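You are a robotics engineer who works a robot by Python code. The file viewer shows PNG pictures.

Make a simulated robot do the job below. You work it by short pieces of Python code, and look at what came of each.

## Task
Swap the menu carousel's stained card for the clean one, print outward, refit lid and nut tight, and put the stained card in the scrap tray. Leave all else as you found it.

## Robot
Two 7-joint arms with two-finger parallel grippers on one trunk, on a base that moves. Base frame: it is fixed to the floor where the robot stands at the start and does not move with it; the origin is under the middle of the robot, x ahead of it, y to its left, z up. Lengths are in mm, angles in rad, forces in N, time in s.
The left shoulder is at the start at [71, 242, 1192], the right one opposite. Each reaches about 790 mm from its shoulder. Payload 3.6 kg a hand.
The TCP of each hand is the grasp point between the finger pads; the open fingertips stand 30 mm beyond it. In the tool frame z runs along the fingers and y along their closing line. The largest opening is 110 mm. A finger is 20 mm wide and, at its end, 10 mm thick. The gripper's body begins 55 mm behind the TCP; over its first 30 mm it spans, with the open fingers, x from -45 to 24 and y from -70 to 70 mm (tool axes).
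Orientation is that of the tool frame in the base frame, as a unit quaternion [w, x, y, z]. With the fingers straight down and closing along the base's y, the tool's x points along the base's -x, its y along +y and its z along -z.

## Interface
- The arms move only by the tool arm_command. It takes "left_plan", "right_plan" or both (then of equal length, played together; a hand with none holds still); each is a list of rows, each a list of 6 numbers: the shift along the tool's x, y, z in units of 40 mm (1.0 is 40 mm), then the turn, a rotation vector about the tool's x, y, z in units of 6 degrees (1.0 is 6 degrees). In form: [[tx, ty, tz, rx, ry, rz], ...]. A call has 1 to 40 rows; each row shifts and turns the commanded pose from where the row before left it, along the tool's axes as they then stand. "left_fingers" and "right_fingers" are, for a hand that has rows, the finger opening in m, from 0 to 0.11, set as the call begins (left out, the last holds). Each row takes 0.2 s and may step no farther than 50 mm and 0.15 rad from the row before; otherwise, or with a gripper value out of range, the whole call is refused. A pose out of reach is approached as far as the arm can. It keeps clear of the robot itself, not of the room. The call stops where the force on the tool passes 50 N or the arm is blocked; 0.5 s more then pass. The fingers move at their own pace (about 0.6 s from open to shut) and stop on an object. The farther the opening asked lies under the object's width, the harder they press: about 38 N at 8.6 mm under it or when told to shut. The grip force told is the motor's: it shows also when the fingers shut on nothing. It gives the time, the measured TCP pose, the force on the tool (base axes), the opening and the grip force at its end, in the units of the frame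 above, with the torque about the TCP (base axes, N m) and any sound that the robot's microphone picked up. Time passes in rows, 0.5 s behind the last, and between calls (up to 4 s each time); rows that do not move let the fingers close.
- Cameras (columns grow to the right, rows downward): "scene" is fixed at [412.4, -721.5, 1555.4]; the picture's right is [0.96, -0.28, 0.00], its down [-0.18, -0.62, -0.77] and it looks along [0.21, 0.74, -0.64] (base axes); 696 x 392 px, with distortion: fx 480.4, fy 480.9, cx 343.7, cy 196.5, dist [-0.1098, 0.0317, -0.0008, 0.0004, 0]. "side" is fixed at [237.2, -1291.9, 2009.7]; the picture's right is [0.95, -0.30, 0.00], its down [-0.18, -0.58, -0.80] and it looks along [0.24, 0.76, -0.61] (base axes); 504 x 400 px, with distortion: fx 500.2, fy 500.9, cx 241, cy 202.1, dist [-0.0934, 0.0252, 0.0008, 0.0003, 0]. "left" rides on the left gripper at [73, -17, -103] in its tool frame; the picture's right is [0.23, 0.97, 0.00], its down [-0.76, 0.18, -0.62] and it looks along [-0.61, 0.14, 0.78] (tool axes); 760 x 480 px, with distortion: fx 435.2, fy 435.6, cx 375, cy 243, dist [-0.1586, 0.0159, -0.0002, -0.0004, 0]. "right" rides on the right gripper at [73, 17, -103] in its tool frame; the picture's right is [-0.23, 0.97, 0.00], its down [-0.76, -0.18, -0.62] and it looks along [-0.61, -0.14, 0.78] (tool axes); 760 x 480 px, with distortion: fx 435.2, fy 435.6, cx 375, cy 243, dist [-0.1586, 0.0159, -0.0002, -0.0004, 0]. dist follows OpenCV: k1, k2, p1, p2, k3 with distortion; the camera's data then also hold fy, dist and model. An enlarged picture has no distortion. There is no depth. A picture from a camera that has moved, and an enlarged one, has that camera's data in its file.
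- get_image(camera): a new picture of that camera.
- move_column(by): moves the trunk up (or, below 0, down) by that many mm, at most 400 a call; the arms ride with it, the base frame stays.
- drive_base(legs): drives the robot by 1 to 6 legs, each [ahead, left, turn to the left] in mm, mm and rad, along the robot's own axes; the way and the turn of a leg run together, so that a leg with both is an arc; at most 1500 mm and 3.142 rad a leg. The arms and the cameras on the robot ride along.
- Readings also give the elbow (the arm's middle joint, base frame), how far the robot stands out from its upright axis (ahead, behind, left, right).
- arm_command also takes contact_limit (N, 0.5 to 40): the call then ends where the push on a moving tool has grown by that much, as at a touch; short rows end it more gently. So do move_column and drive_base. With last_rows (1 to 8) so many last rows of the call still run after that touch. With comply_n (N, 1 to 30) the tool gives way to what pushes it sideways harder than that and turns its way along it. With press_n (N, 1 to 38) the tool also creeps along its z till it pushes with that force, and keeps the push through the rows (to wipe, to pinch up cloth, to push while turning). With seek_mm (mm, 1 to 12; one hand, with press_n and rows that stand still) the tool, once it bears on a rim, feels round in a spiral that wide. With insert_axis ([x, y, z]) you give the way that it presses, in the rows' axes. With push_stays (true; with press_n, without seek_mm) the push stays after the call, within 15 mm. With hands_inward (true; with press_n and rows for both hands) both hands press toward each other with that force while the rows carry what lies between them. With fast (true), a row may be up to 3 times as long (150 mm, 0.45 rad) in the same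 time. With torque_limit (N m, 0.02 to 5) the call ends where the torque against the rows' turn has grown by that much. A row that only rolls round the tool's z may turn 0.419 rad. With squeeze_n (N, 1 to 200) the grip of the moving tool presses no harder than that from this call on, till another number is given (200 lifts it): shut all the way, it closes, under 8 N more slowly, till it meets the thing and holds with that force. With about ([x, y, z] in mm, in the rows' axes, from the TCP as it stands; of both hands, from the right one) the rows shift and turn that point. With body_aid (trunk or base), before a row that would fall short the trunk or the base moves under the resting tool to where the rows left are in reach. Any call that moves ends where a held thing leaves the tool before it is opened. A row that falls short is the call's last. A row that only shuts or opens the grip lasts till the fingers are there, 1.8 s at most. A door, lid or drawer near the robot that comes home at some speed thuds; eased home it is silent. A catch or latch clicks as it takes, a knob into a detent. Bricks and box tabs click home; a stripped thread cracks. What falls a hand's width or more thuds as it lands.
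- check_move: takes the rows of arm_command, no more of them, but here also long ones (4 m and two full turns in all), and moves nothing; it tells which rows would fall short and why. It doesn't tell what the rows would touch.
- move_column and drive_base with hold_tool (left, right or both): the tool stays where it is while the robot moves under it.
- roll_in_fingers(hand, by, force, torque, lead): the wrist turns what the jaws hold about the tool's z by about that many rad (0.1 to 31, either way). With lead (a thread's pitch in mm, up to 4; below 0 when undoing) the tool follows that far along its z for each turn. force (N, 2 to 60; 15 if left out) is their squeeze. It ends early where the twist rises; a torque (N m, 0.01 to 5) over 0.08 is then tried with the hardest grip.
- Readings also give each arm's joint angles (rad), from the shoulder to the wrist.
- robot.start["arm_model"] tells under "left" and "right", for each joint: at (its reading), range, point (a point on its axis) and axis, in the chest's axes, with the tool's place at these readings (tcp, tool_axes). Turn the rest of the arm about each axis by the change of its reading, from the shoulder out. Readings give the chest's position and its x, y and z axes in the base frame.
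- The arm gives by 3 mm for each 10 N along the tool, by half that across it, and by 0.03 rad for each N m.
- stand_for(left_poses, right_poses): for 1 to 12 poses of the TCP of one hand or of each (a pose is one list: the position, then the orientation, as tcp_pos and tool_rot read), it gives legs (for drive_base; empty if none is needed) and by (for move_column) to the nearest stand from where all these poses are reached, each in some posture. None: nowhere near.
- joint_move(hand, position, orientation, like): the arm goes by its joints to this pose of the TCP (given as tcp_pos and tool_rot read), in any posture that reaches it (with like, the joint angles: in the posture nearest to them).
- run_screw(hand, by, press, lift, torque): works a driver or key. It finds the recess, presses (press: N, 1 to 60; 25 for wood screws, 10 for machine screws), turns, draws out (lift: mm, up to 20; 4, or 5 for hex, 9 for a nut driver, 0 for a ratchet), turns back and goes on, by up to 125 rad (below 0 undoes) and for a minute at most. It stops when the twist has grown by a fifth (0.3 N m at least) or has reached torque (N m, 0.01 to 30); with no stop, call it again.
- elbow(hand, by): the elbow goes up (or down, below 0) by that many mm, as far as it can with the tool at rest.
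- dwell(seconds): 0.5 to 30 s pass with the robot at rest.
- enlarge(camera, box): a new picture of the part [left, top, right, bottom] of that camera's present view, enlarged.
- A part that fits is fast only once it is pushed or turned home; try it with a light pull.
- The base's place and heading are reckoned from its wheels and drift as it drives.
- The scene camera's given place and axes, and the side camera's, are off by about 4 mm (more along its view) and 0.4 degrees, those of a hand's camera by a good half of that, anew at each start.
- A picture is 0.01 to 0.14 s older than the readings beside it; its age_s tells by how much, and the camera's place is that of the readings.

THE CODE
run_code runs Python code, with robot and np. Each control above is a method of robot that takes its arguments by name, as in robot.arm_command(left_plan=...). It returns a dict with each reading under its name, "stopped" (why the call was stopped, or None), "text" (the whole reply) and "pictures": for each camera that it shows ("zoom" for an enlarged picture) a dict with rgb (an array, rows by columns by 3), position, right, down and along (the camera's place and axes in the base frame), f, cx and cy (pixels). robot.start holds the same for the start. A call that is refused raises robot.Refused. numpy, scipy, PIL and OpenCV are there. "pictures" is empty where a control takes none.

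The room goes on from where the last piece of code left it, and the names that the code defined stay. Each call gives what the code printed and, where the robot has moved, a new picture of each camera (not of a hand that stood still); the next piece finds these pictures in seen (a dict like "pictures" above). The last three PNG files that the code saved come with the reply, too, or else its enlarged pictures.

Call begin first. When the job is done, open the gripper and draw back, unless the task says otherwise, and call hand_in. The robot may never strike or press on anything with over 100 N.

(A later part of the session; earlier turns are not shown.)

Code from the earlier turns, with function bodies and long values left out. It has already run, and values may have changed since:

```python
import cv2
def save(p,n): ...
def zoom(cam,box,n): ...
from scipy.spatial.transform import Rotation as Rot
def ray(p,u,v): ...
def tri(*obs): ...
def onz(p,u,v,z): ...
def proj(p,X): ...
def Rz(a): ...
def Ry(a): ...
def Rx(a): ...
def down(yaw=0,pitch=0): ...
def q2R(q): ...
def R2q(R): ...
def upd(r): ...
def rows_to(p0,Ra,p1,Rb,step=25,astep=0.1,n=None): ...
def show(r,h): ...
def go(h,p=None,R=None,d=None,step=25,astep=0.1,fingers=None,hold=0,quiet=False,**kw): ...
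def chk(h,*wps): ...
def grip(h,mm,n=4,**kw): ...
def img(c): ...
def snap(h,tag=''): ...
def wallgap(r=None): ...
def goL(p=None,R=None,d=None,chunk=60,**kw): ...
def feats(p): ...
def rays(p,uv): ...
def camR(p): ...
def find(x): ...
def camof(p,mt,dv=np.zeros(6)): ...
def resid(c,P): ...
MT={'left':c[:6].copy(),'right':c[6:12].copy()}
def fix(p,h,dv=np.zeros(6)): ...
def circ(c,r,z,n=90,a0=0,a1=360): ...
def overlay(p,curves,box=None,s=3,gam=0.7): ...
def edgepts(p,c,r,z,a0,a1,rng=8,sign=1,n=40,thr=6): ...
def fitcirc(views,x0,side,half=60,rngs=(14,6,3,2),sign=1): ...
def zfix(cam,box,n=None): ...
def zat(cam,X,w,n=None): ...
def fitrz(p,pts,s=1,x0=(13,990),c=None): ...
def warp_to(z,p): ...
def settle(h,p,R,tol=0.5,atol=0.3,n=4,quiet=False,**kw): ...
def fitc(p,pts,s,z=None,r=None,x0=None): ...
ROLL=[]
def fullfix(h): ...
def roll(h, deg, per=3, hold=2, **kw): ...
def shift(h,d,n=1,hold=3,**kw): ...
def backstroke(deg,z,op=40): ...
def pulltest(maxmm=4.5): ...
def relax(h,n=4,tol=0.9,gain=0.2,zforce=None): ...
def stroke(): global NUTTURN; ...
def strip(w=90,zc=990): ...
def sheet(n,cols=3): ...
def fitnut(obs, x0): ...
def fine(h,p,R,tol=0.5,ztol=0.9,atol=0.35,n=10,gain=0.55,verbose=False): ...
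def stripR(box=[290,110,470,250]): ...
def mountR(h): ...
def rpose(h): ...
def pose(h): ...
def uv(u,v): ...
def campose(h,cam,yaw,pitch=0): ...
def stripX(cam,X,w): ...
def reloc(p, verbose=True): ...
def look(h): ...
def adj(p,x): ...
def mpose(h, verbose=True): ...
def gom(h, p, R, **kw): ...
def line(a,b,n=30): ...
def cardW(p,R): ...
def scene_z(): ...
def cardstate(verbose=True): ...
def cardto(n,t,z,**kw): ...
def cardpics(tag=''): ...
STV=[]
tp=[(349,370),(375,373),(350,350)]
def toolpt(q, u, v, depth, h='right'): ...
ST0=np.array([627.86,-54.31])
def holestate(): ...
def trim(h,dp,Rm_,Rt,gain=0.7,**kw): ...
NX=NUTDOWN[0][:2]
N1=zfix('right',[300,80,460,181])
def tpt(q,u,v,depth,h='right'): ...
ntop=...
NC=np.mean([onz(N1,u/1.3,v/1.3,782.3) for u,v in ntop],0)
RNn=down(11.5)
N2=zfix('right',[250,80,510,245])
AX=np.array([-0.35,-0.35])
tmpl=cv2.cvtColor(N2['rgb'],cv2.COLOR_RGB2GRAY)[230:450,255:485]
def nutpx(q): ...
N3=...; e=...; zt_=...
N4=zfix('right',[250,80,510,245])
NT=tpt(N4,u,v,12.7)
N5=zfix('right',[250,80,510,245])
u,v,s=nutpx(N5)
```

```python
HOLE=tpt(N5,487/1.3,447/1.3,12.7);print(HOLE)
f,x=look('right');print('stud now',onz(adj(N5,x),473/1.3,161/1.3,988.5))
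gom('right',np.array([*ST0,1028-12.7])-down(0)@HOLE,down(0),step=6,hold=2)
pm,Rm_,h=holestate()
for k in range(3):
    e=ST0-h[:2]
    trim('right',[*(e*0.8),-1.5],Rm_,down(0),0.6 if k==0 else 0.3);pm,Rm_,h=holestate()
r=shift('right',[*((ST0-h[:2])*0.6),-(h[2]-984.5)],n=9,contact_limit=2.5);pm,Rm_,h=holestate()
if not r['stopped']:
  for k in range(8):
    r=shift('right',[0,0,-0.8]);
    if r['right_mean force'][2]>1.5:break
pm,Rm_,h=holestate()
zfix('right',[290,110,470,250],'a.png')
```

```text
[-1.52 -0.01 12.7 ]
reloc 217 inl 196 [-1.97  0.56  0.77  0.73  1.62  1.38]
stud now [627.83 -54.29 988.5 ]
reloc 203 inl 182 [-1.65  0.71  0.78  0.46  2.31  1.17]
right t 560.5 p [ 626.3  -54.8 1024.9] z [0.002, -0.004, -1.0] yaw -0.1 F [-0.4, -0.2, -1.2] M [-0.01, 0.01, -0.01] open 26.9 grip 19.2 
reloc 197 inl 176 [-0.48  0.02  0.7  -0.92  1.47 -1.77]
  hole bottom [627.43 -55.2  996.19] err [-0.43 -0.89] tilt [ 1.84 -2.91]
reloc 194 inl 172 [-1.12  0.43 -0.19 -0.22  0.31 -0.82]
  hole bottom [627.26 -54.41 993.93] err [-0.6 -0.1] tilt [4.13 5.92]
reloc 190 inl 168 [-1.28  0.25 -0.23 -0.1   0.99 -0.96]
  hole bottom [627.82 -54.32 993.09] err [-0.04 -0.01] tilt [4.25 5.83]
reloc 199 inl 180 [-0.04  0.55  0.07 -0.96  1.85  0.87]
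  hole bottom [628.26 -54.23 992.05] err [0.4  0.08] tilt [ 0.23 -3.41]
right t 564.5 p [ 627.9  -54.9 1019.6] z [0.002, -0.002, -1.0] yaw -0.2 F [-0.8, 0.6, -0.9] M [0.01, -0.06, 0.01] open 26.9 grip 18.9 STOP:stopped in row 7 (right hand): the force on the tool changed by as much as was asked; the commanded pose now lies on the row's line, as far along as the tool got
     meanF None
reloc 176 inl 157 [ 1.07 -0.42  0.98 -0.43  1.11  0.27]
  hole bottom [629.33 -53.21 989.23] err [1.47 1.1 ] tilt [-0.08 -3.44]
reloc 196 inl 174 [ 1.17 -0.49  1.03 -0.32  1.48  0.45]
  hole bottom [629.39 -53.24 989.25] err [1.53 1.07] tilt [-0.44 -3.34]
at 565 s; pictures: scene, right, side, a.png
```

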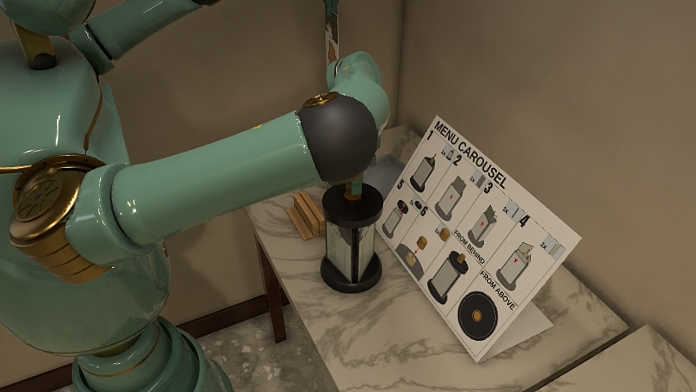

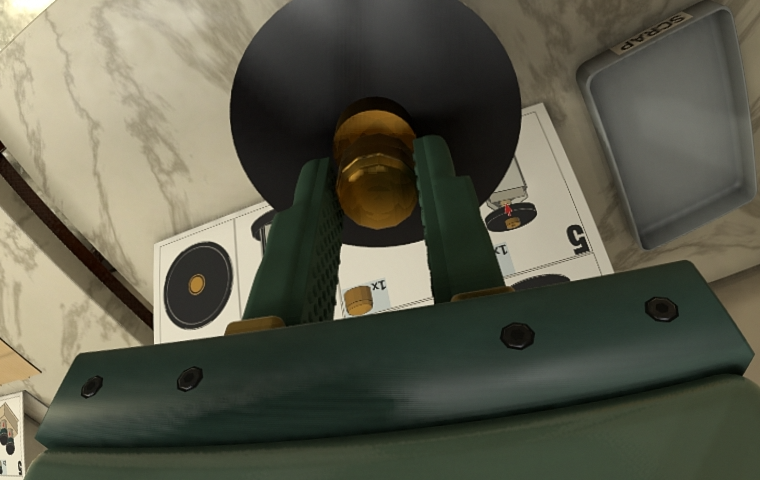

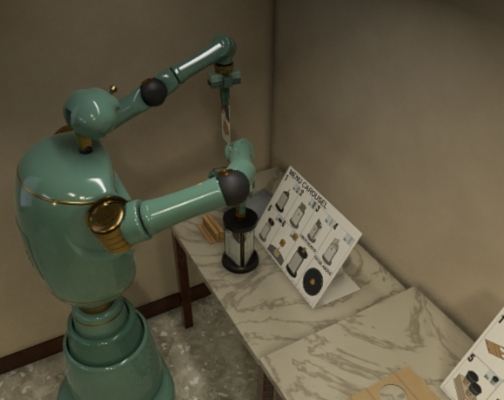

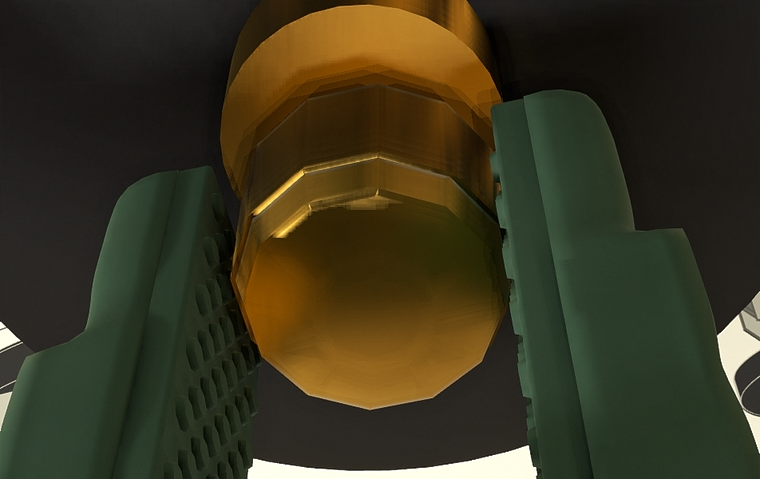

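```python
for k in range(3):
    e=ST0-h[:2]
    if np.linalg.norm(e)<0.4:break
    shift('right',[*(e*0.75),0.3 if k==0 else 0],hold=2);pm,Rm_,h=holestate()
for k in range(12):
    e=ST0-h[:2]
    r=shift('right',[*(e*0.4*(np.linalg.norm(e)>0.45)),-0.9]);pm,Rm_,h=holestate()
    if r['right_mean force'][2]>1.8 or h[2]<980:break
zfix('right',[290,110,470,250],'a.png')
```

```text
right t 565.2 p [ 626.5  -54.2 1019.2] z [0.002, -0.002, -1.0] yaw -0.2 F [0.8, -0.3, -0.8] M [-0.02, -0.01, 0.0] open 26.9 grip 19.4 
     meanF [0.08, 0.19, -0.84]
reloc 193 inl 172 [ 0.49  0.4   1.04 -1.12  1.74  0.87]
  hole bottom [627.69 -54.81 989.41] err [-0.17 -0.5 ] tilt [ 0.24 -2.77]
right t 565.9 p [ 626.6  -54.1 1019.3] z [0.002, -0.002, -1.0] yaw -0.2 F [0.1, 0.4, -0.5] M [0.0, -0.02, 0.0] open 26.9 grip 18.9 
     meanF [0.08, -0.09, -0.45]
reloc 184 inl 163 [ 0.53  0.49  1.01 -1.17  1.5   0.8 ]
  hole bottom [627.76 -54.73 989.5 ] err [-0.1  -0.42] tilt [ 0.48 -2.82]
right t 566.6 p [ 626.5  -54.1 1019.2] z [0.002, -0.002, -1.0] yaw -0.2 F [1.1, 0.4, 0.2] M [0.0, 0.02, 0.03] open 26.9 grip 18.5 
     meanF [0.37, 0.38, -0.8]
reloc 194 inl 175 [ 0.75  0.61  0.91 -1.72  2.03  0.69]
  hole bottom [627.91 -54.6  989.27] err [ 0.05 -0.29] tilt [-0.07 -3.48]
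right t 567.5 p [ 627.3  -53.8 1018.3] z [0.002, -0.002, -1.0] yaw -0.2 F [0.6, -0.2, -1.4] M [0.01, 0.01, -0.01] open 26.9 grip 18.7 
     meanF [0.25, 0.01, -1.02]
reloc 188 inl 174 [-1.08 -0.34  1.34  0.19  0.6   1.29]
  hole bottom [627.44 -54.25 988.52] err [-0.42  0.06] tilt [ 0.41 -3.01]
right t 568.9 p [ 625.9  -56.4 1017.5] z [0.002, -0.002, -1.0] yaw -0.2 F [-0.7, 1.2, 0.6] M [0.04, 0.05, 0.02] open 26.9 grip 18.7 
     meanF [-1.49, 0.19, -0.03]
reloc 191 inl 171 [ 0.25  0.43  1.9  -0.84  2.24 -0.43]
  hole bottom [627.74 -54.34 987.45] err [-0.12 -0.03] tilt [-1.31 -2.63]
right t 569.8 p [ 627.9  -53.9 1015.8] z [-0.0, -0.002, -1.0] yaw -0.2 F [-1.9, 1.2, -0.3] M [0.02, 0.09, -0.01] open 26.9 grip 18.6 
     meanF [-1.9, 0.8, -0.32]
reloc 186 inl 169 [-0.61 -0.06  1.69 -1.53  0.32  1.47]
  hole bottom [627.51 -54.4  985.55] err [-0.35 -0.09] tilt [-1.13 -2.35]
right t 570.7 p [ 627.9  -53.9 1015.8] z [-0.0, -0.002, -1.0] yaw -0.2 F [-1.7, 0.5, -1.8] M [0.05, 0.11, 0.02] open 26.9 grip 19.1 
     meanF [-2.21, 0.11, -0.53]
reloc 191 inl 171 [-0.33 -0.06  1.83 -1.83  0.96  1.39]
  hole bottom [627.71 -54.34 985.54] err [-0.15 -0.03] tilt [-1.77 -2.65]
right t 571.6 p [ 627.2  -54.3 1015.5] z [-0.0, -0.002, -1.0] yaw -0.2 F [-2.1, 1.8, 0.3] M [0.09, 0.03, 0.0] open 26.9 grip 19.0 
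     meanF [-1.74, 1.54, -0.42]
reloc 182 inl 165 [-0.51  0.13  0.38 -0.52 -0.41  0.96]
  hole bottom [627.54 -54.6  984.88] err [-0.32 -0.29] tilt [-1.72 -1.64]
right t 572.5 p [ 627.1  -55.4 1013.5] z [-0.002, 0.0, -1.0] yaw -0.2 F [-2.0, 3.2, 0.0] M [0.07, 0.04, 0.03] open 26.9 grip 19.5 
     meanF [-1.35, 2.56, -0.03]
reloc 190 inl 165 [-0.46  0.94  2.1  -0.2   1.25  1.79]
  hole bottom [627.43 -54.66 983.36] err [-0.43 -0.35] tilt [-0.66 -0.67]
right t 573.4 p [ 627.2  -55.4 1013.1] z [-0.004, 0.0, -1.0] yaw -0.2 F [-3.7, 3.0, 0.4] M [0.12, 0.1, 0.05] open 26.9 grip 19.1 
     meanF [-3.54, 3.04, 0.39]
reloc 191 inl 172 [-0.15  0.24  1.05  0.15  1.32  0.95]
  hole bottom [627.4  -54.74 983.07] err [-0.46 -0.43] tilt [-2.48  0.05]
right t 574.3 p [ 626.8  -54.9 1010.9] z [-0.004, 0.0, -1.0] yaw -0.2 F [-4.2, 2.9, -0.8] M [0.1, 0.13, 0.04] open 26.9 grip 19.1 
     meanF [-3.48, 2.35, -0.49]
reloc 191 inl 167 [ 1.45  0.65  1.23  1.46  3.05 -0.39]
  hole bottom [627.7  -54.49 981.44] err [-0.16 -0.18] tilt [-5.38 -0.23]
right t 575.2 p [ 626.5  -54.6 1010.7] z [-0.004, -0.002, -1.0] yaw -0.2 F [-4.1, 0.4, 1.3] M [0.07, 0.11, -0.03] open 26.9 grip 19.4 
     meanF [-4.04, 1.38, 1.36]
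reloc 191 inl 172 [ 1.08  0.73  1.12  0.99  2.14 -0.28]
  hole bottom [627.25 -54.23 981.27] err [-0.61  0.08] tilt [-3.79 -1.86]
right t 576.1 p [ 626.4  -54.6 1010.7] z [-0.004, -0.002, -1.0] yaw -0.2 F [-3.9, 1.0, 3.7] M [0.06, 0.12, -0.02] open 26.9 grip 18.8 
     meanF [-4.27, 0.45, 3.23]
reloc 188 inl 166 [ 1.09  0.81  0.96  0.69  1.99 -0.22]
  hole bottom [627.13 -54.14 981.17] err [-0.73  0.17] tilt [-3.17 -2.47]
at 576 s; pictures: scene, right, side, a.png
```

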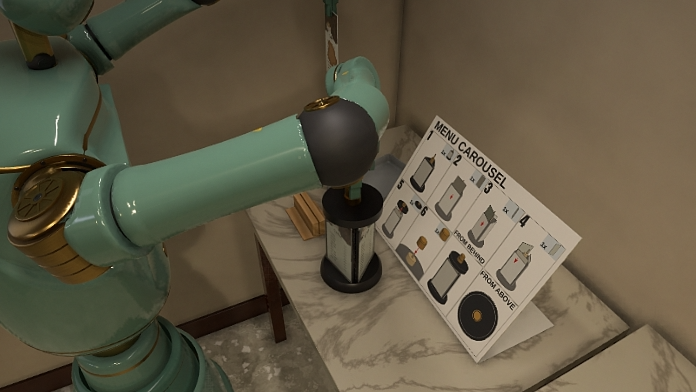

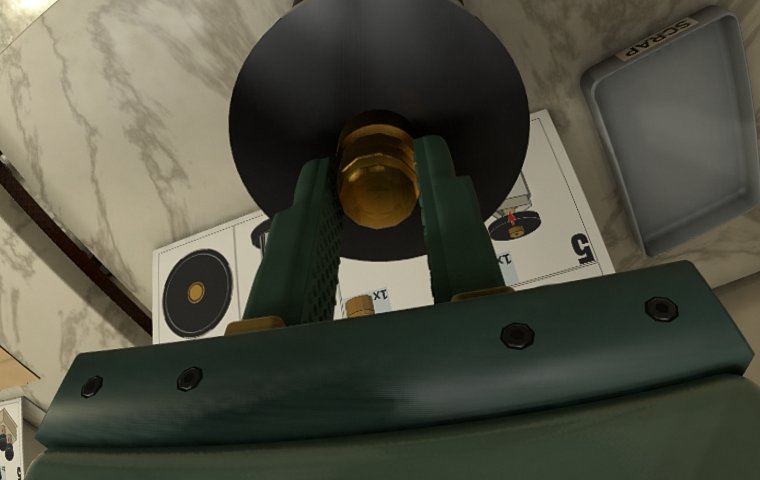

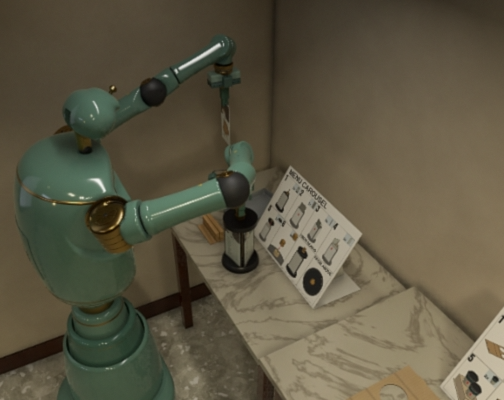

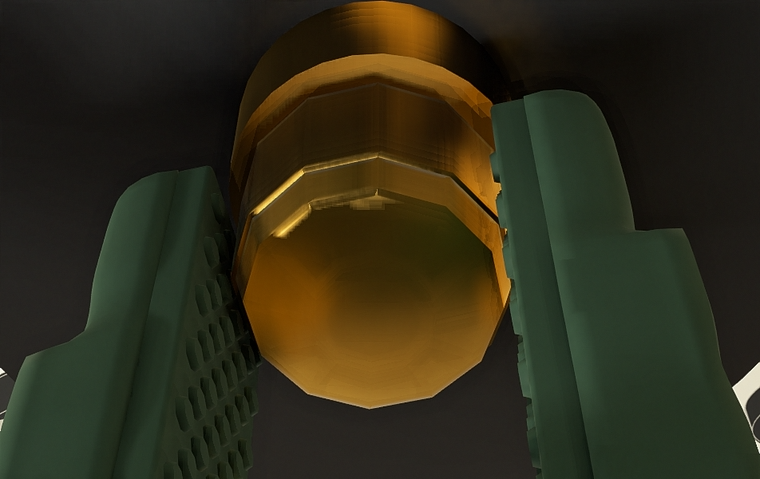

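```python
relax('right',gain=0.25,tol=0.8)
ABOUT=[float(HOLE[0]-AX[0]),float(HOLE[1]-AX[1]),30.];print(ABOUT)
NUTON=0
def yawof(h='right'):
    R=rpose(h)[1];return np.degrees(np.arctan2(-R[0,1],R[1,1]))
def cw(deg,press=5,per=6,tl=0.12,about=None):
    global NUTON
    y0=yawof();kw=dict(press_n=press)
    if tl:kw['torque_limit']=tl
    if about is not None:kw['about']=about
    r=roll('right',-deg,per,hold=3,**kw);NUTON+=(y0-yawof()+5)%360-5
    print('     on %.0f'%NUTON,'meanF',r.get('right_mean force'),'z %.2f'%pose('right')[0][2]);return r
for k in range(4):
    r=cw(30 if k<2 else 45,about=ABOUT)
    if r['stopped']:break
    if np.hypot(*r['right_mean force'][:2])>2:relax('right',gain=0.25,tol=1.2,n=2)
zfix('right',[290,110,470,250],'a.png')
zat('scene',[*ST0,830],130,'b.png')
```

```text
relaxed [0.29, -0.62, 3.42] [626.3, -54.5, 1010.7]
[-1.1693767411676332, 0.33876587651053425, 30.0]
right t 581.3 p [ 626.2  -54.7 1011.3] z [-0.001, -0.002, -1.0] yaw -30.1 F [0.4, -0.3, 6.4] M [-0.04, 0.04, 0.02] open 26.9 grip 19.0 
     on 30 meanF [0.74, -0.9, 3.83] z 1011.36
right t 583.1 p [ 626.5  -54.2 1011.2] z [0.004, -0.005, -1.0] yaw -60.0 F [0.5, -1.4, 3.1] M [0.0, 0.01, -0.01] open 26.9 grip 18.3 
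     on 60 meanF [0.67, -1.08, 4.44] z 1011.27
right t 585.5 p [ 628.7  -53.7 1011.6] z [0.004, -0.005, -1.0] yaw -105.0 F [0.2, -0.9, 3.6] M [-0.01, 0.03, 0.0] open 26.9 grip 18.9 
     on 105 meanF [0.35, -1.21, 3.85] z 1011.33
right t 587.9 p [ 628.6  -55.1 1010.4] z [0.001, -0.004, -1.0] yaw -150.1 F [0.8, -2.7, 3.6] M [0.01, 0.03, 0.05] open 26.9 grip 19.1 
     on 150 meanF [0.59, -1.79, 4.27] z 1012.02
at 588 s; pictures: scene, right, side, a.png, b.png
```

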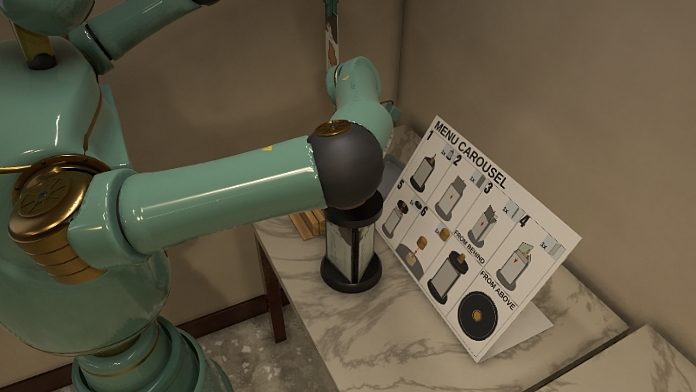

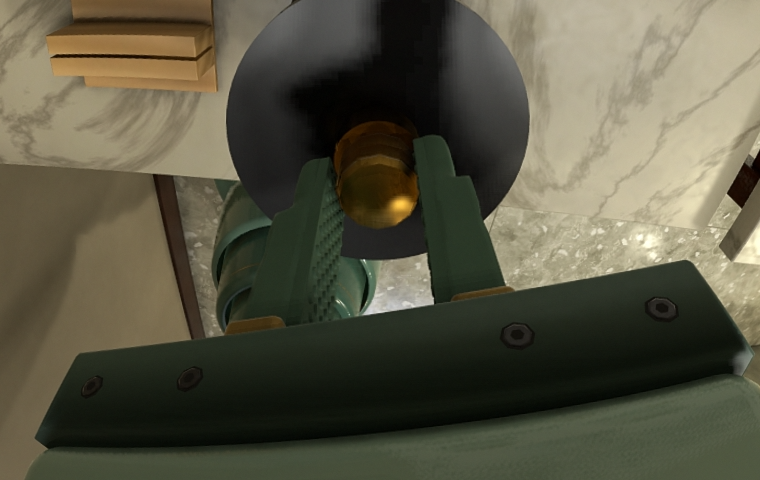

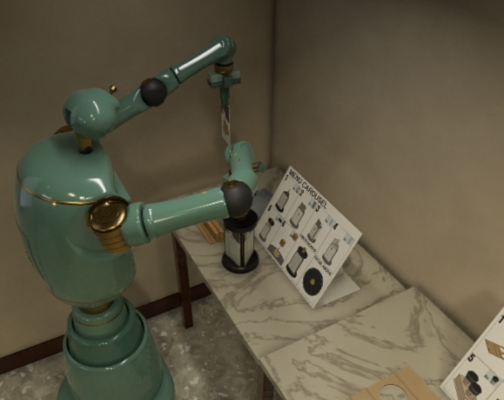

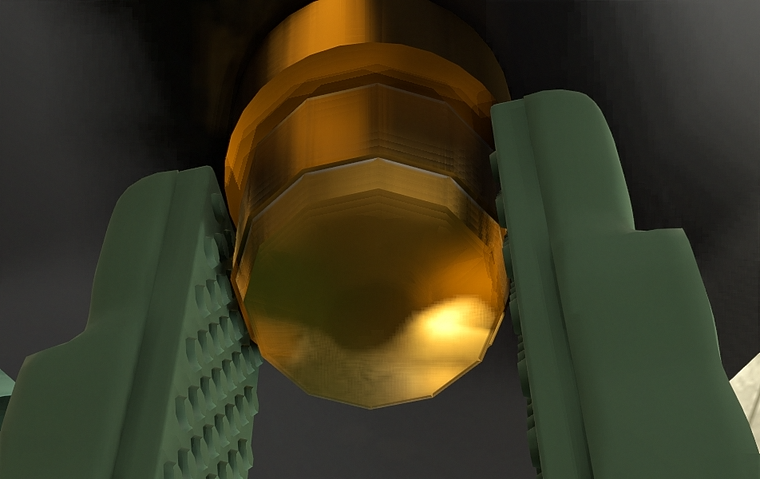

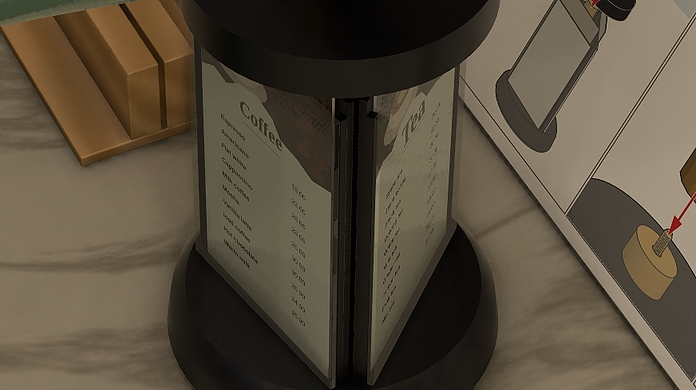

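```python
for k in range(2):
    r=cw(60,about=ABOUT)
    if r['stopped']:break
    if np.hypot(*r['right_mean force'][:2])>1.5:relax('right',gain=0.25,tol=1.0,n=2)
relax('right',gain=0.25,tol=1.0,n=3,zforce=0.5)
print(pose('right')[0])
free=pulltest(3.8);print('free',free,pose('right')[0])
zfix('right',[290,110,470,250],'a.png')
```

```text
right t 590.7 p [ 628.4  -54.2 1009.9] z [0.001, -0.002, -1.0] yaw 150.0 F [1.2, -1.0, 3.4] M [-0.01, 0.02, 0.09] open 26.9 grip 19.5 
     on 210 meanF [0.52, -1.42, 3.81] z 1010.94
   relaxed [-1.3, -1.03, 3.78] [628.4, -54.2, 1009.9]
right t 596.0 p [ 627.4  -55.3 1009.3] z [0.003, 0.0, -1.0] yaw 90.0 F [-1.2, 0.0, 5.5] M [-0.03, 0.07, 0.02] open 26.9 grip 19.2 
     on 270 meanF [-1.79, 0.53, 3.77] z 1010.73
   relaxed [0.92, 1.05, 5.55] [627.4, -55.4, 1009.3]
   relaxed [-1.69, -0.83, -0.93] [627.5, -55.3, 1009.3]
[ 626.72  -55.38 1010.72]
   pull 0 -3.8 -1.3 [-2.61, -0.33]
free False [ 626.71  -55.37 1010.72]
at 603 s; pictures: scene, right, side, a.png
```

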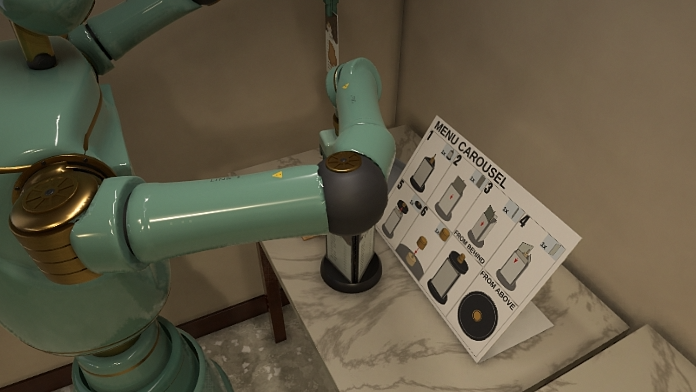

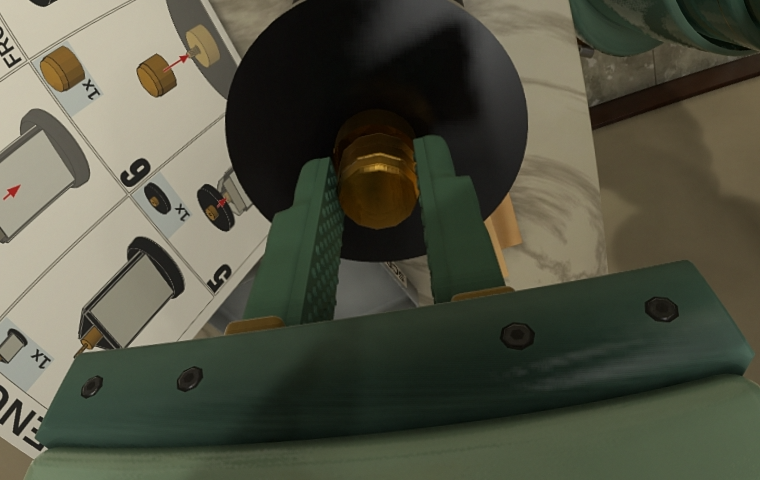

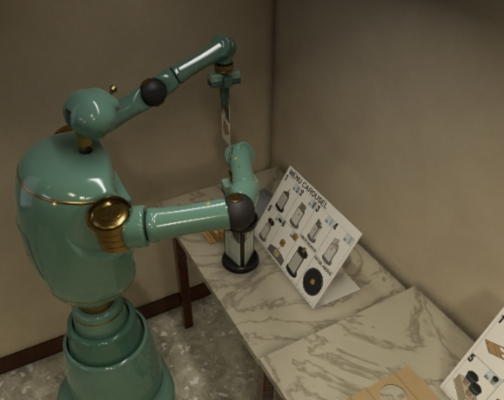

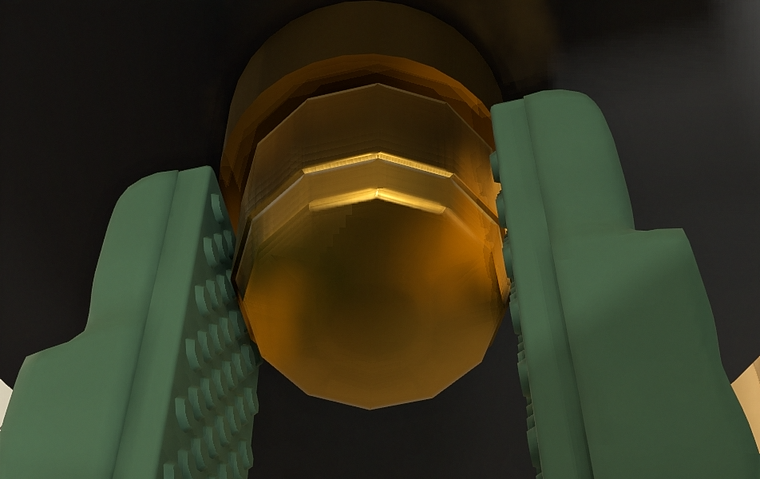

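```python
def regrip(sq=22,back=270):
    relax('right',gain=0.2,tol=1.5,n=2,zforce=0)
    grip('right',38,2)
    roll('right',back,20,hold=1,about=ABOUT)
    pm,Rm_,x=mpose('right',False);h=pm+Rm_@HOLE;zt=1013.0-1.2*NUTON/360
    e=np.r_[ST0-h[:2],zt-pm[2]];print('   regrip err',e,Rm_[:2,2]*1000)
    if np.linalg.norm(e)>0.7: trim('right',e*0.8,Rm_,down(yawof()),0.4)
    grip('right',30,1);grip('right',0,6,squeeze_n=sq)
    relax('right',gain=0.22,tol=1.3,n=3)
def stroke_on(press=5):
    for k in range(3):
        r=cw(90,press=press,per=9,about=ABOUT)
        if r['stopped']:return r
        if np.hypot(*r['right_mean force'][:2])>2.5:relax('right',gain=0.22,tol=1.5,n=2)
    return r
for s in range(2):
    regrip();r=stroke_on()
    if r['stopped']:break
zfix('right',[290,110,470,250],'a.png')
zat('side',[*ST0,900],110,'b.png')
```

```text
relaxed [1.08, 1.35, 1.26] [627.4, -55.4, 1009.3]
right t 606.6 p [ 626.   -57.  1008.6] z [0.0, -0.0, -1.0] yaw 90.0 F [0.5, 0.2, -0.2] M [0.03, -0.01, 0.03] open 37.5 grip 0.0 
right t 610.1 p [ 624.2  -53.5 1009.2] z [0.002, -0.002, -1.0] yaw 0.2 F [0.4, -0.1, -0.1] M [-0.02, 0.01, -0.02] open 37.5 grip 0.0 
   regrip err [1.68 0.4  1.26] [1.7  2.03]
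right t 611.4 p [ 626.   -55.1 1009.5] z [0.002, 0.0, -1.0] yaw 0.1 F [0.0, -0.2, 0.2] M [0.01, -0.04, 0.04] open 29.7 grip 0.0 
right t 613.0 p [ 626.   -55.2 1009.5] z [0.0, 0.0, -1.0] yaw 0.1 F [-2.7, 0.1, -0.5] M [0.03, 0.02, 0.04] open 26.7 grip 22.5 
   relaxed [3.04, -1.91, 0.08] [625.9, -55.2, 1009.5]
right t 619.8 p [ 627.1  -54.6 1010.5] z [-0.004, -0.004, -1.0] yaw -89.7 F [-0.5, -3.4, 2.4] M [0.01, 0.01, 0.03] open 26.7 grip 22.8 
     on 359 meanF [1.99, -4.7, 5.53] z 1010.13
   relaxed [0.15, 1.07, 3.17] [627.1, -54.7, 1010.5]
right t 625.1 p [ 627.8  -55.2 1009.5] z [-0.002, -0.002, -1.0] yaw -179.4 F [-3.0, 0.9, 3.3] M [-0.07, -0.01, 0.01] open 26.7 grip 22.4 
     on 449 meanF [-2.36, 1.37, 3.95] z 1009.81
   relaxed [-1.23, -0.71, 4.95] [627.8, -55.1, 1009.5]
right t 629.5 p [ 626.6  -55.1 1009.4] z [-0.001, -0.004, -1.0] yaw 90.2 F [-0.6, -0.1, 4.1] M [0.01, 0.03, 0.05] open 26.7 grip 22.3 
     on 540 meanF [0.43, 0.68, 4.96] z 1009.32
   relaxed [-0.79, 2.69, 1.87] [626.7, -55.2, 1009.5]
right t 632.8 p [ 627.3  -56.1 1008.3] z [-0.003, -0.003, -1.0] yaw 90.0 F [0.0, 0.2, 0.4] M [0.02, 0.01, 0.02] open 37.7 grip 0.1 
right t 636.3 p [ 626.9  -54.5 1009.6] z [0.002, -0.004, -1.0] yaw 0.3 F [0.4, 0.5, -0.2] M [0.02, 0.02, 0.03] open 37.7 grip 0.1 
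   regrip err [ 0.65 -0.25  1.31] [ 1.76 -5.5 ]
right t 638.2 p [ 626.8  -54.3 1008.4] z [0.004, 0.002, -1.0] yaw 0.1 F [-1.6, 0.2, 0.2] M [0.0, 0.03, -0.03] open 29.9 grip 0.1 
right t 639.8 p [ 628.6  -54.2 1009.7] z [0.004, 0.004, -1.0] yaw 0.1 F [1.8, 2.6, 0.2] M [0.0, 0.02, 0.01] open 26.8 grip 22.7 
   relaxed [0.83, -0.73, -0.15] [628.6, -54.1, 1009.7]
right t 644.6 p [ 626.8  -53.2 1009.2] z [0.003, -0.006, -1.0] yaw -90.1 F [0.1, -5.7, 5.9] M [-0.06, 0.01, 0.05] open 26.8 grip 22.2 
     on 630 meanF [-0.04, -5.5, 5.01] z 1008.74
   relaxed [-1.07, -1.73, 3.36] [626.8, -53.5, 1009.2]
right t 649.9 p [ 627.8  -54.3 1007.3] z [-0.0, 0.002, -1.0] yaw -179.7 F [-2.6, -0.9, 4.4] M [-0.01, 0.03, 0.05] open 26.8 grip 22.9 
     on 719 meanF [-3.37, 0.04, 4.58] z 1008.36
   relaxed [-1.05, 0.83, 4.84] [627.8, -54.3, 1007.3]
right t 655.2 p [ 627.4  -54.7 1007. ] z [0.001, 0.001, -1.0] yaw 90.5 F [0.7, 3.3, 4.4] M [-0.03, 0.02, 0.0] open 26.8 grip 22.6 
     on 809 meanF [0.97, 3.77, 4.46] z 1008.06
   relaxed [0.05, 1.42, 6.52] [627.4, -54.7, 1007.0]
at 658 s; pictures: scene, side, a.png, b.png
```

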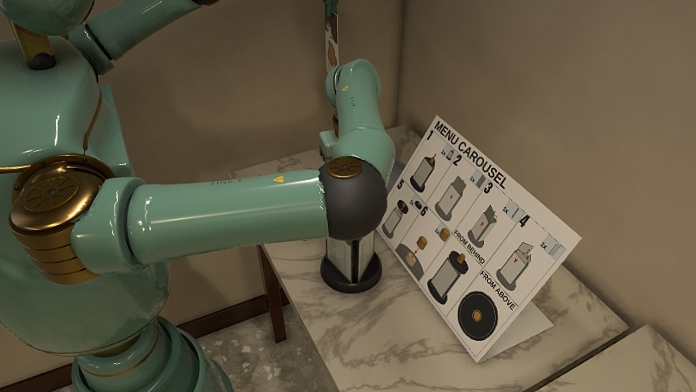

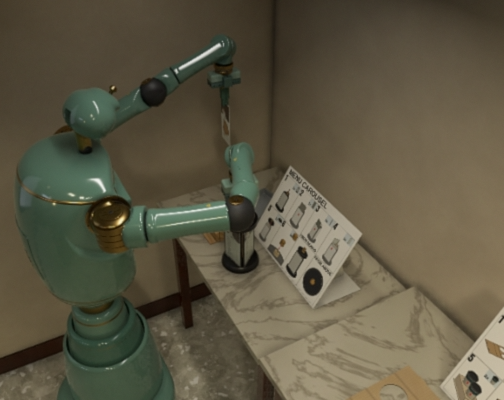

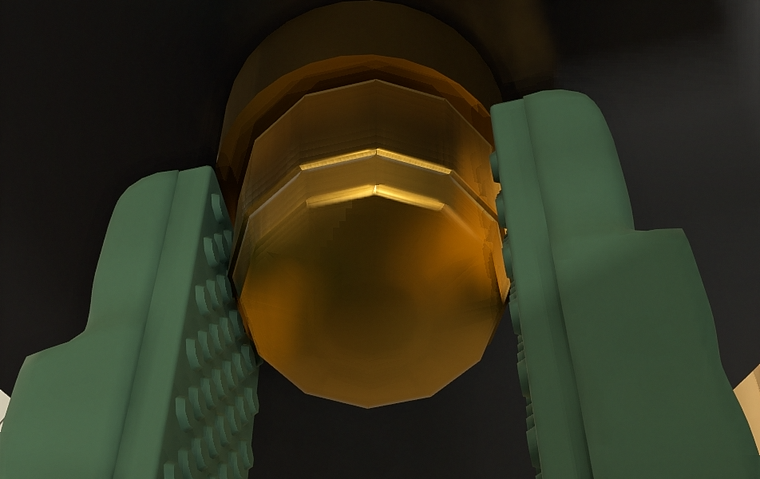

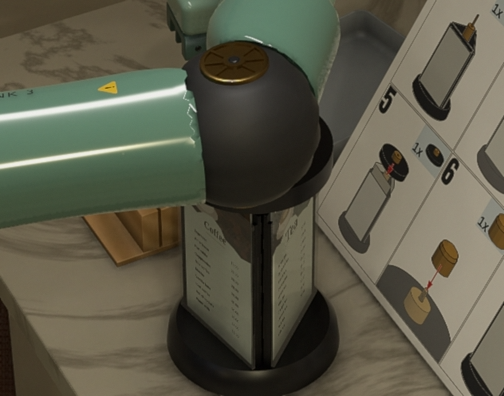

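```python
relax('right',gain=0.2,tol=1.5,n=2,zforce=0)
grip('right',38,2)
goL([665,290,1160],down(-100,25),step=12)
ims=[]
def gapview():
    q=zat('left',[*ST0,982],90);ims.append(cv2.resize(q['rgb'][90:400,170:590],(456,336)));return q
roll('right',180,20,hold=1,about=ABOUT);gapview()
roll('right',90,20,hold=1,about=ABOUT)
def regrip2(sq=22):
    pm,Rm_,x=mpose('right',False);h=pm+Rm_@HOLE;zt=1013.2-1.2*NUTON/360
    e=np.r_[ST0-h[:2],zt-pm[2]];print('   regrip err',e,Rm_[:2,2]*1000)
    if np.linalg.norm(e)>0.7: trim('right',e*0.8,Rm_,down(yawof()),0.4)
    grip('right',30,1);grip('right',0,6,squeeze_n=sq)
    relax('right',gain=0.18,tol=1.5,n=2)
ABOUT=[-0.5,0.3,30.]
regrip2()
for k in range(3):
    r=cw(90,press=6,per=9,about=ABOUT)
    if k!=1:gapview()
    if r['stopped']:break
    if np.hypot(*r['right_mean force'][:2])>2.5:relax('right',gain=0.2,tol=1.5,n=2)
sheet('a.png')
```

```text
relaxed [-1.29, -0.71, 1.01] [627.4, -54.7, 1007.0]
right t 661.0 p [ 627.3  -54.7 1006.8] z [-0.001, -0.001, -1.0] yaw 90.3 F [1.2, -0.5, -0.6] M [0.04, 0.02, -0.01] open 37.6 grip 0.2 
left t 663.4 p [ 666.1  290.  1160.7] z [-0.071, -0.419, -0.905] yaw -99.9 F [-0.6, -0.6, -0.1] M [0.0, 0.0, 0.03] open 0.0 grip 37.6 
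   wallgap 70
right t 665.8 p [ 627.8  -52.7 1008.3] z [0.001, 0.001, -1.0] yaw -89.7 F [-0.3, -0.1, -0.4] M [0.0, 0.0, -0.02] open 37.6 grip 0.2 
right t 667.3 p [ 624.9  -54.6 1009.4] z [0.006, 0.002, -1.0] yaw 0.5 F [-0.7, 0.5, 0.2] M [0.03, -0.01, 0.0] open 37.6 grip 0.0 
   regrip err [ 0.84 -0.48  0.63] [3.05 1.27]
right t 669.0 p [ 626.5  -55.  1008.6] z [0.006, 0.0, -1.0] yaw 0.1 F [0.5, 0.3, 0.4] M [-0.04, 0.0, -0.01] open 30.0 grip 0.1 
right t 670.6 p [ 626.6  -54.5 1008.6] z [0.004, 0.0, -1.0] yaw 0.1 F [-2.3, -0.9, 0.5] M [0.01, 0.0, 0.0] open 26.8 grip 22.3 
   relaxed [1.14, 0.06, 0.13] [626.6, -54.5, 1008.6]
right t 676.0 p [ 627.6  -53.4 1008.7] z [0.004, -0.001, -1.0] yaw -89.8 F [1.9, -2.9, 7.8] M [-0.05, 0.07, 0.02] open 26.8 grip 22.7 
     on 899 meanF [2.32, -2.14, 5.1] z 1009.62
   relaxed [0.27, 0.29, 4.68] [627.6, -53.5, 1008.7]
right t 681.3 p [ 628.6  -54.2 1008.3] z [0.0, -0.004, -1.0] yaw -179.8 F [-0.8, 0.7, 4.5] M [-0.08, 0.0, 0.05] open 26.8 grip 22.2 
     on 989 meanF [-0.38, 0.48, 5.64] z 1009.19
right t 684.1 p [ 627.1  -56.  1007.3] z [0.0, 0.0, -1.0] yaw 90.0 F [-2.7, 1.0, 7.5] M [-0.08, -0.04, 0.04] open 26.8 grip 22.7 
     on 1080 meanF [-0.6, 0.53, 5.65] z 1007.78
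at 684 s; pictures: scene, left, side, a.png
```

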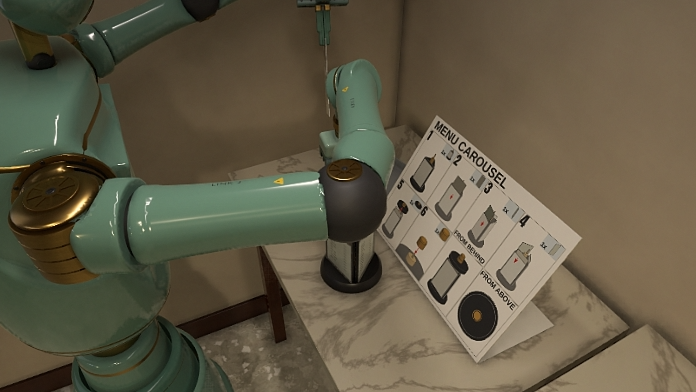

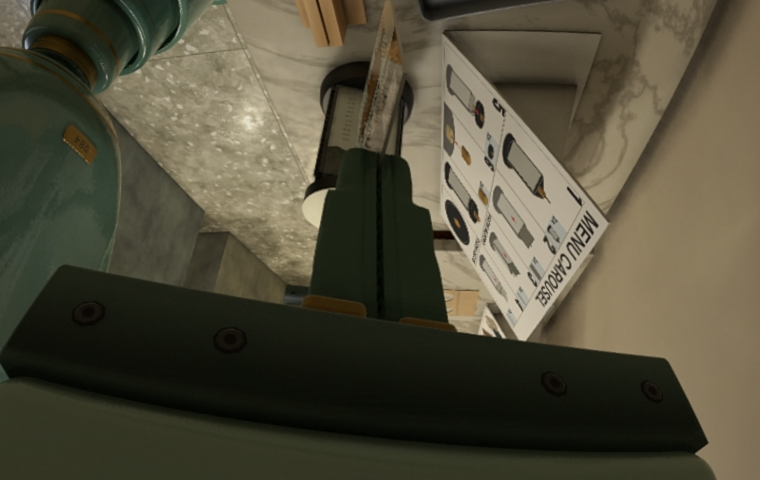

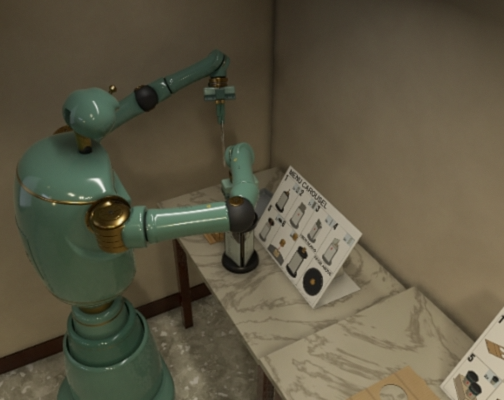

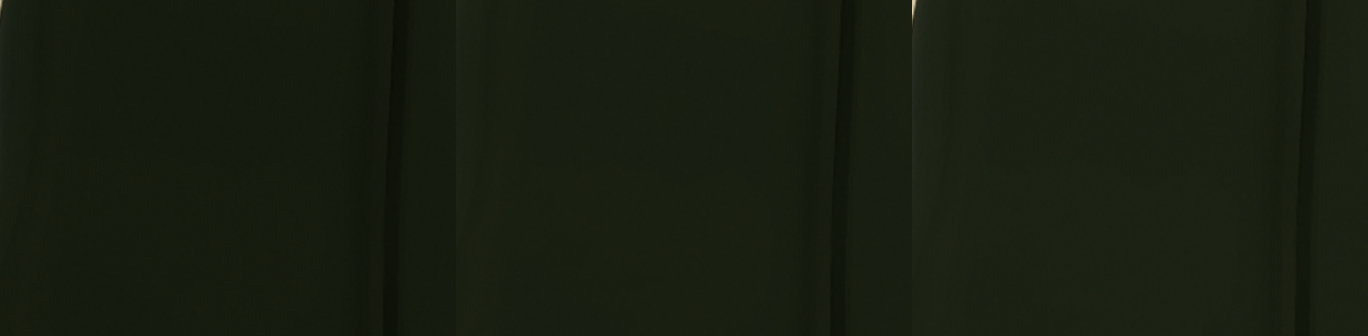

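```python
relax('right',gain=0.2,tol=1.5,n=2,zforce=0)
grip('right',38,2)
goL([670,270,1150],down(-80,25),step=12)
ims=[]
roll('right',180,20,hold=1,about=ABOUT);gapview()
roll('right',90,20,hold=1,about=ABOUT);gapview()
sheet('a.png')
```

```text
relaxed [-1.28, -0.38, 1.42] [627.1, -56.0, 1007.4]
right t 687.4 p [ 627.   -54.3 1007.4] z [-0.003, 0.0, -1.0] yaw 90.0 F [0.0, 0.0, 1.0] M [-0.05, -0.03, 0.01] open 37.9 grip 0.1 
left t 688.7 p [ 670.5  271.2 1151.3] z [0.078, -0.421, -0.904] yaw -79.8 F [0.5, 0.9, -0.3] M [0.01, 0.0, -0.02] open 0.0 grip 38.0 
   wallgap 34
right t 691.1 p [ 626.8  -54.3 1007.4] z [0.001, -0.001, -1.0] yaw -89.7 F [-0.6, 0.0, 0.9] M [-0.01, 0.01, 0.0] open 37.9 grip 0.1 
right t 692.5 p [ 626.6  -56.6 1007.9] z [0.004, 0.002, -1.0] yaw 0.5 F [0.2, 0.2, -0.5] M [0.01, -0.02, -0.03] open 37.9 grip 0.1
at 693 s; pictures: scene, right, left, side, a.png
```

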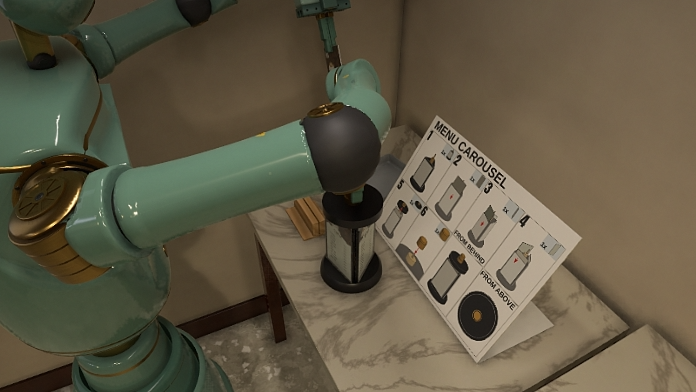

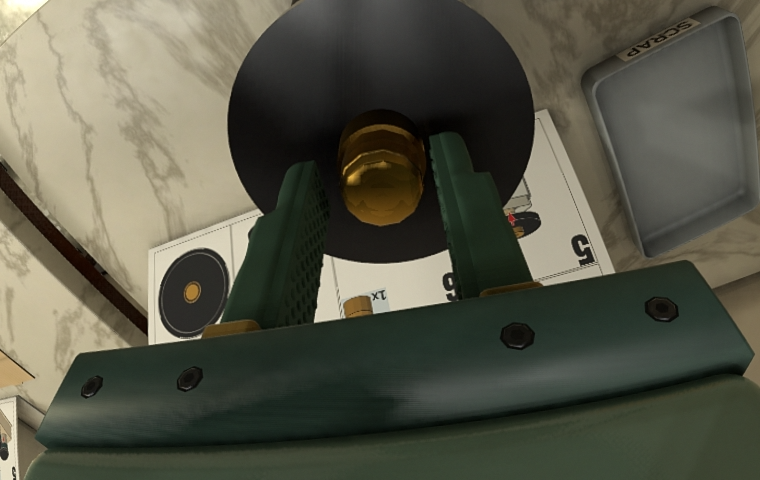

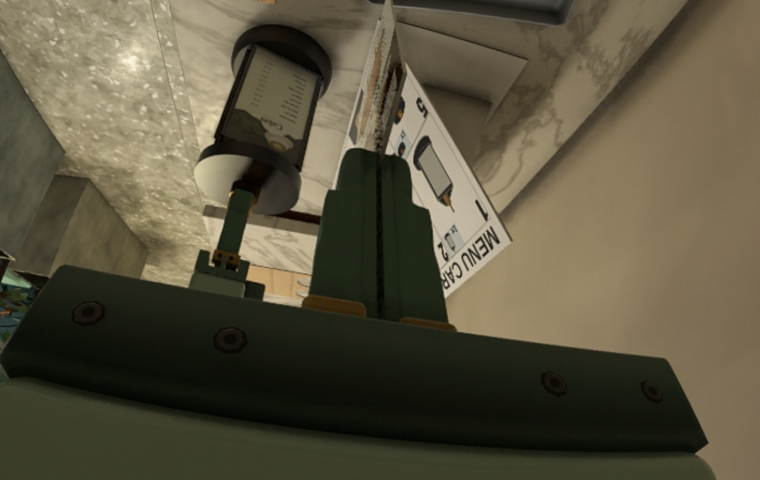

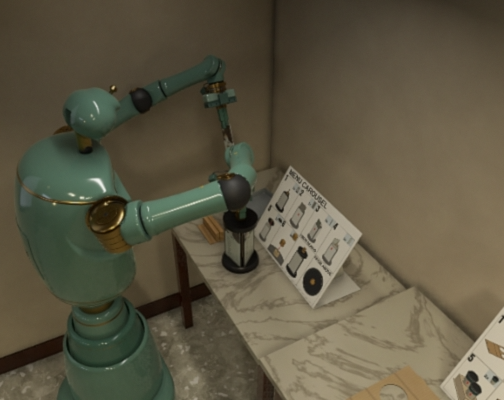

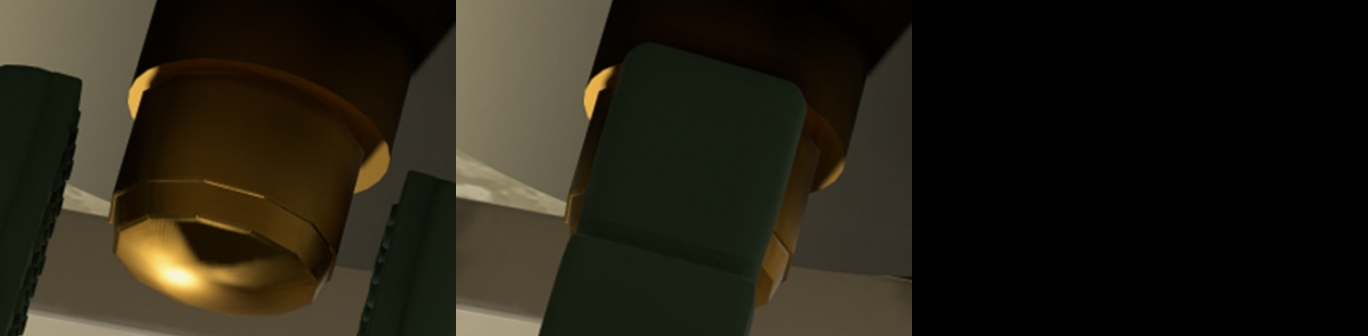

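```python
goL(d=[25,-25,0],step=8)
regrip2(200)
ims=[]
for k in range(6):
    r=cw(45,press=10,per=5,about=ABOUT,tl=0.1)
    if r['stopped']:break
    if np.hypot(*r['right_mean force'][:2])>3:relax('right',gain=0.2,tol=1.5,n=2)
gapview();stripX('left',[*ST0,860],260);ims[-1]=cv2.resize(ims[-1],(456,336));sheet('a.png',2)
print(wallgap())
```

```text
left t 694.0 p [ 694.9  245.8 1150.6] z [0.074, -0.424, -0.903] yaw -80.0 F [0.7, 0.1, -0.4] M [0.01, 0.03, -0.02] open 0.0 grip 37.9 
   wallgap 74
   regrip err [-0.15  1.03  0.64] [1.58 1.79]
right t 695.4 p [ 626.4  -56.6 1008. ] z [-0.0, 0.004, -1.0] yaw 0.2 F [0.2, -0.7, 0.5] M [0.04, -0.04, 0.0] open 29.6 grip 0.0 
right t 697.0 p [ 627.4  -53.7 1007.8] z [-0.0, 0.002, -1.0] yaw 0.2 F [0.4, 1.6, 0.5] M [-0.04, -0.03, 0.02] open 26.4 grip 37.9 
   relaxed [1.49, -0.75, 2.01] [627.4, -53.7, 1007.8]
right t 702.1 p [ 627.5  -53.2 1007.7] z [0.002, -0.001, -1.0] yaw -44.5 F [1.6, -3.1, 11.9] M [-0.01, 0.1, -0.01] open 26.4 grip 37.9 
     on 1124 meanF [2.19, -2.5, 9.81] z 1008.09
   relaxed [0.29, 0.17, 10.28] [627.5, -53.3, 1007.7]
right t 707.2 p [ 626.6  -54.1 1007.2] z [0.001, -0.001, -1.0] yaw -89.7 F [0.2, -2.8, 9.2] M [-0.04, -0.01, 0.01] open 26.4 grip 37.9 
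     on 1170 meanF [-0.42, -2.46, 10.34] z 1008.52
right t 709.8 p [ 627.   -54.3 1007.1] z [0.001, -0.002, -1.0] yaw -134.8 F [-0.4, -2.6, 9.6] M [-0.03, 0.0, 0.03] open 26.4 grip 38.3 
     on 1215 meanF [-0.23, -2.06, 9.44] z 1007.72
right t 712.4 p [ 627.4  -54.5 1008.4] z [-0.002, -0.0, -1.0] yaw -179.5 F [0.4, -2.0, 10.0] M [-0.07, 0.0, 0.03] open 26.4 grip 37.8 
     on 1259 meanF [-0.22, -2.45, 9.58] z 1007.80
right t 715.2 p [ 627.3  -54.9 1008.3] z [-0.004, -0.0, -1.0] yaw 135.2 F [0.5, -1.9, 8.9] M [-0.02, 0.01, 0.03] open 26.4 grip 38.1 
     on 1305 meanF [-0.01, -2.45, 10.37] z 1008.09
right t 717.8 p [ 626.9  -55.  1008.1] z [-0.0, 0.003, -1.0] yaw 90.2 F [-0.3, -2.3, 10.1] M [-0.03, 0.07, 0.05] open 26.4 grip 37.8 
     on 1350 meanF [-0.52, -2.52, 9.63] z 1007.75
73.35899999999998
at 718 s; pictures: scene, right, left, side, a.png
```

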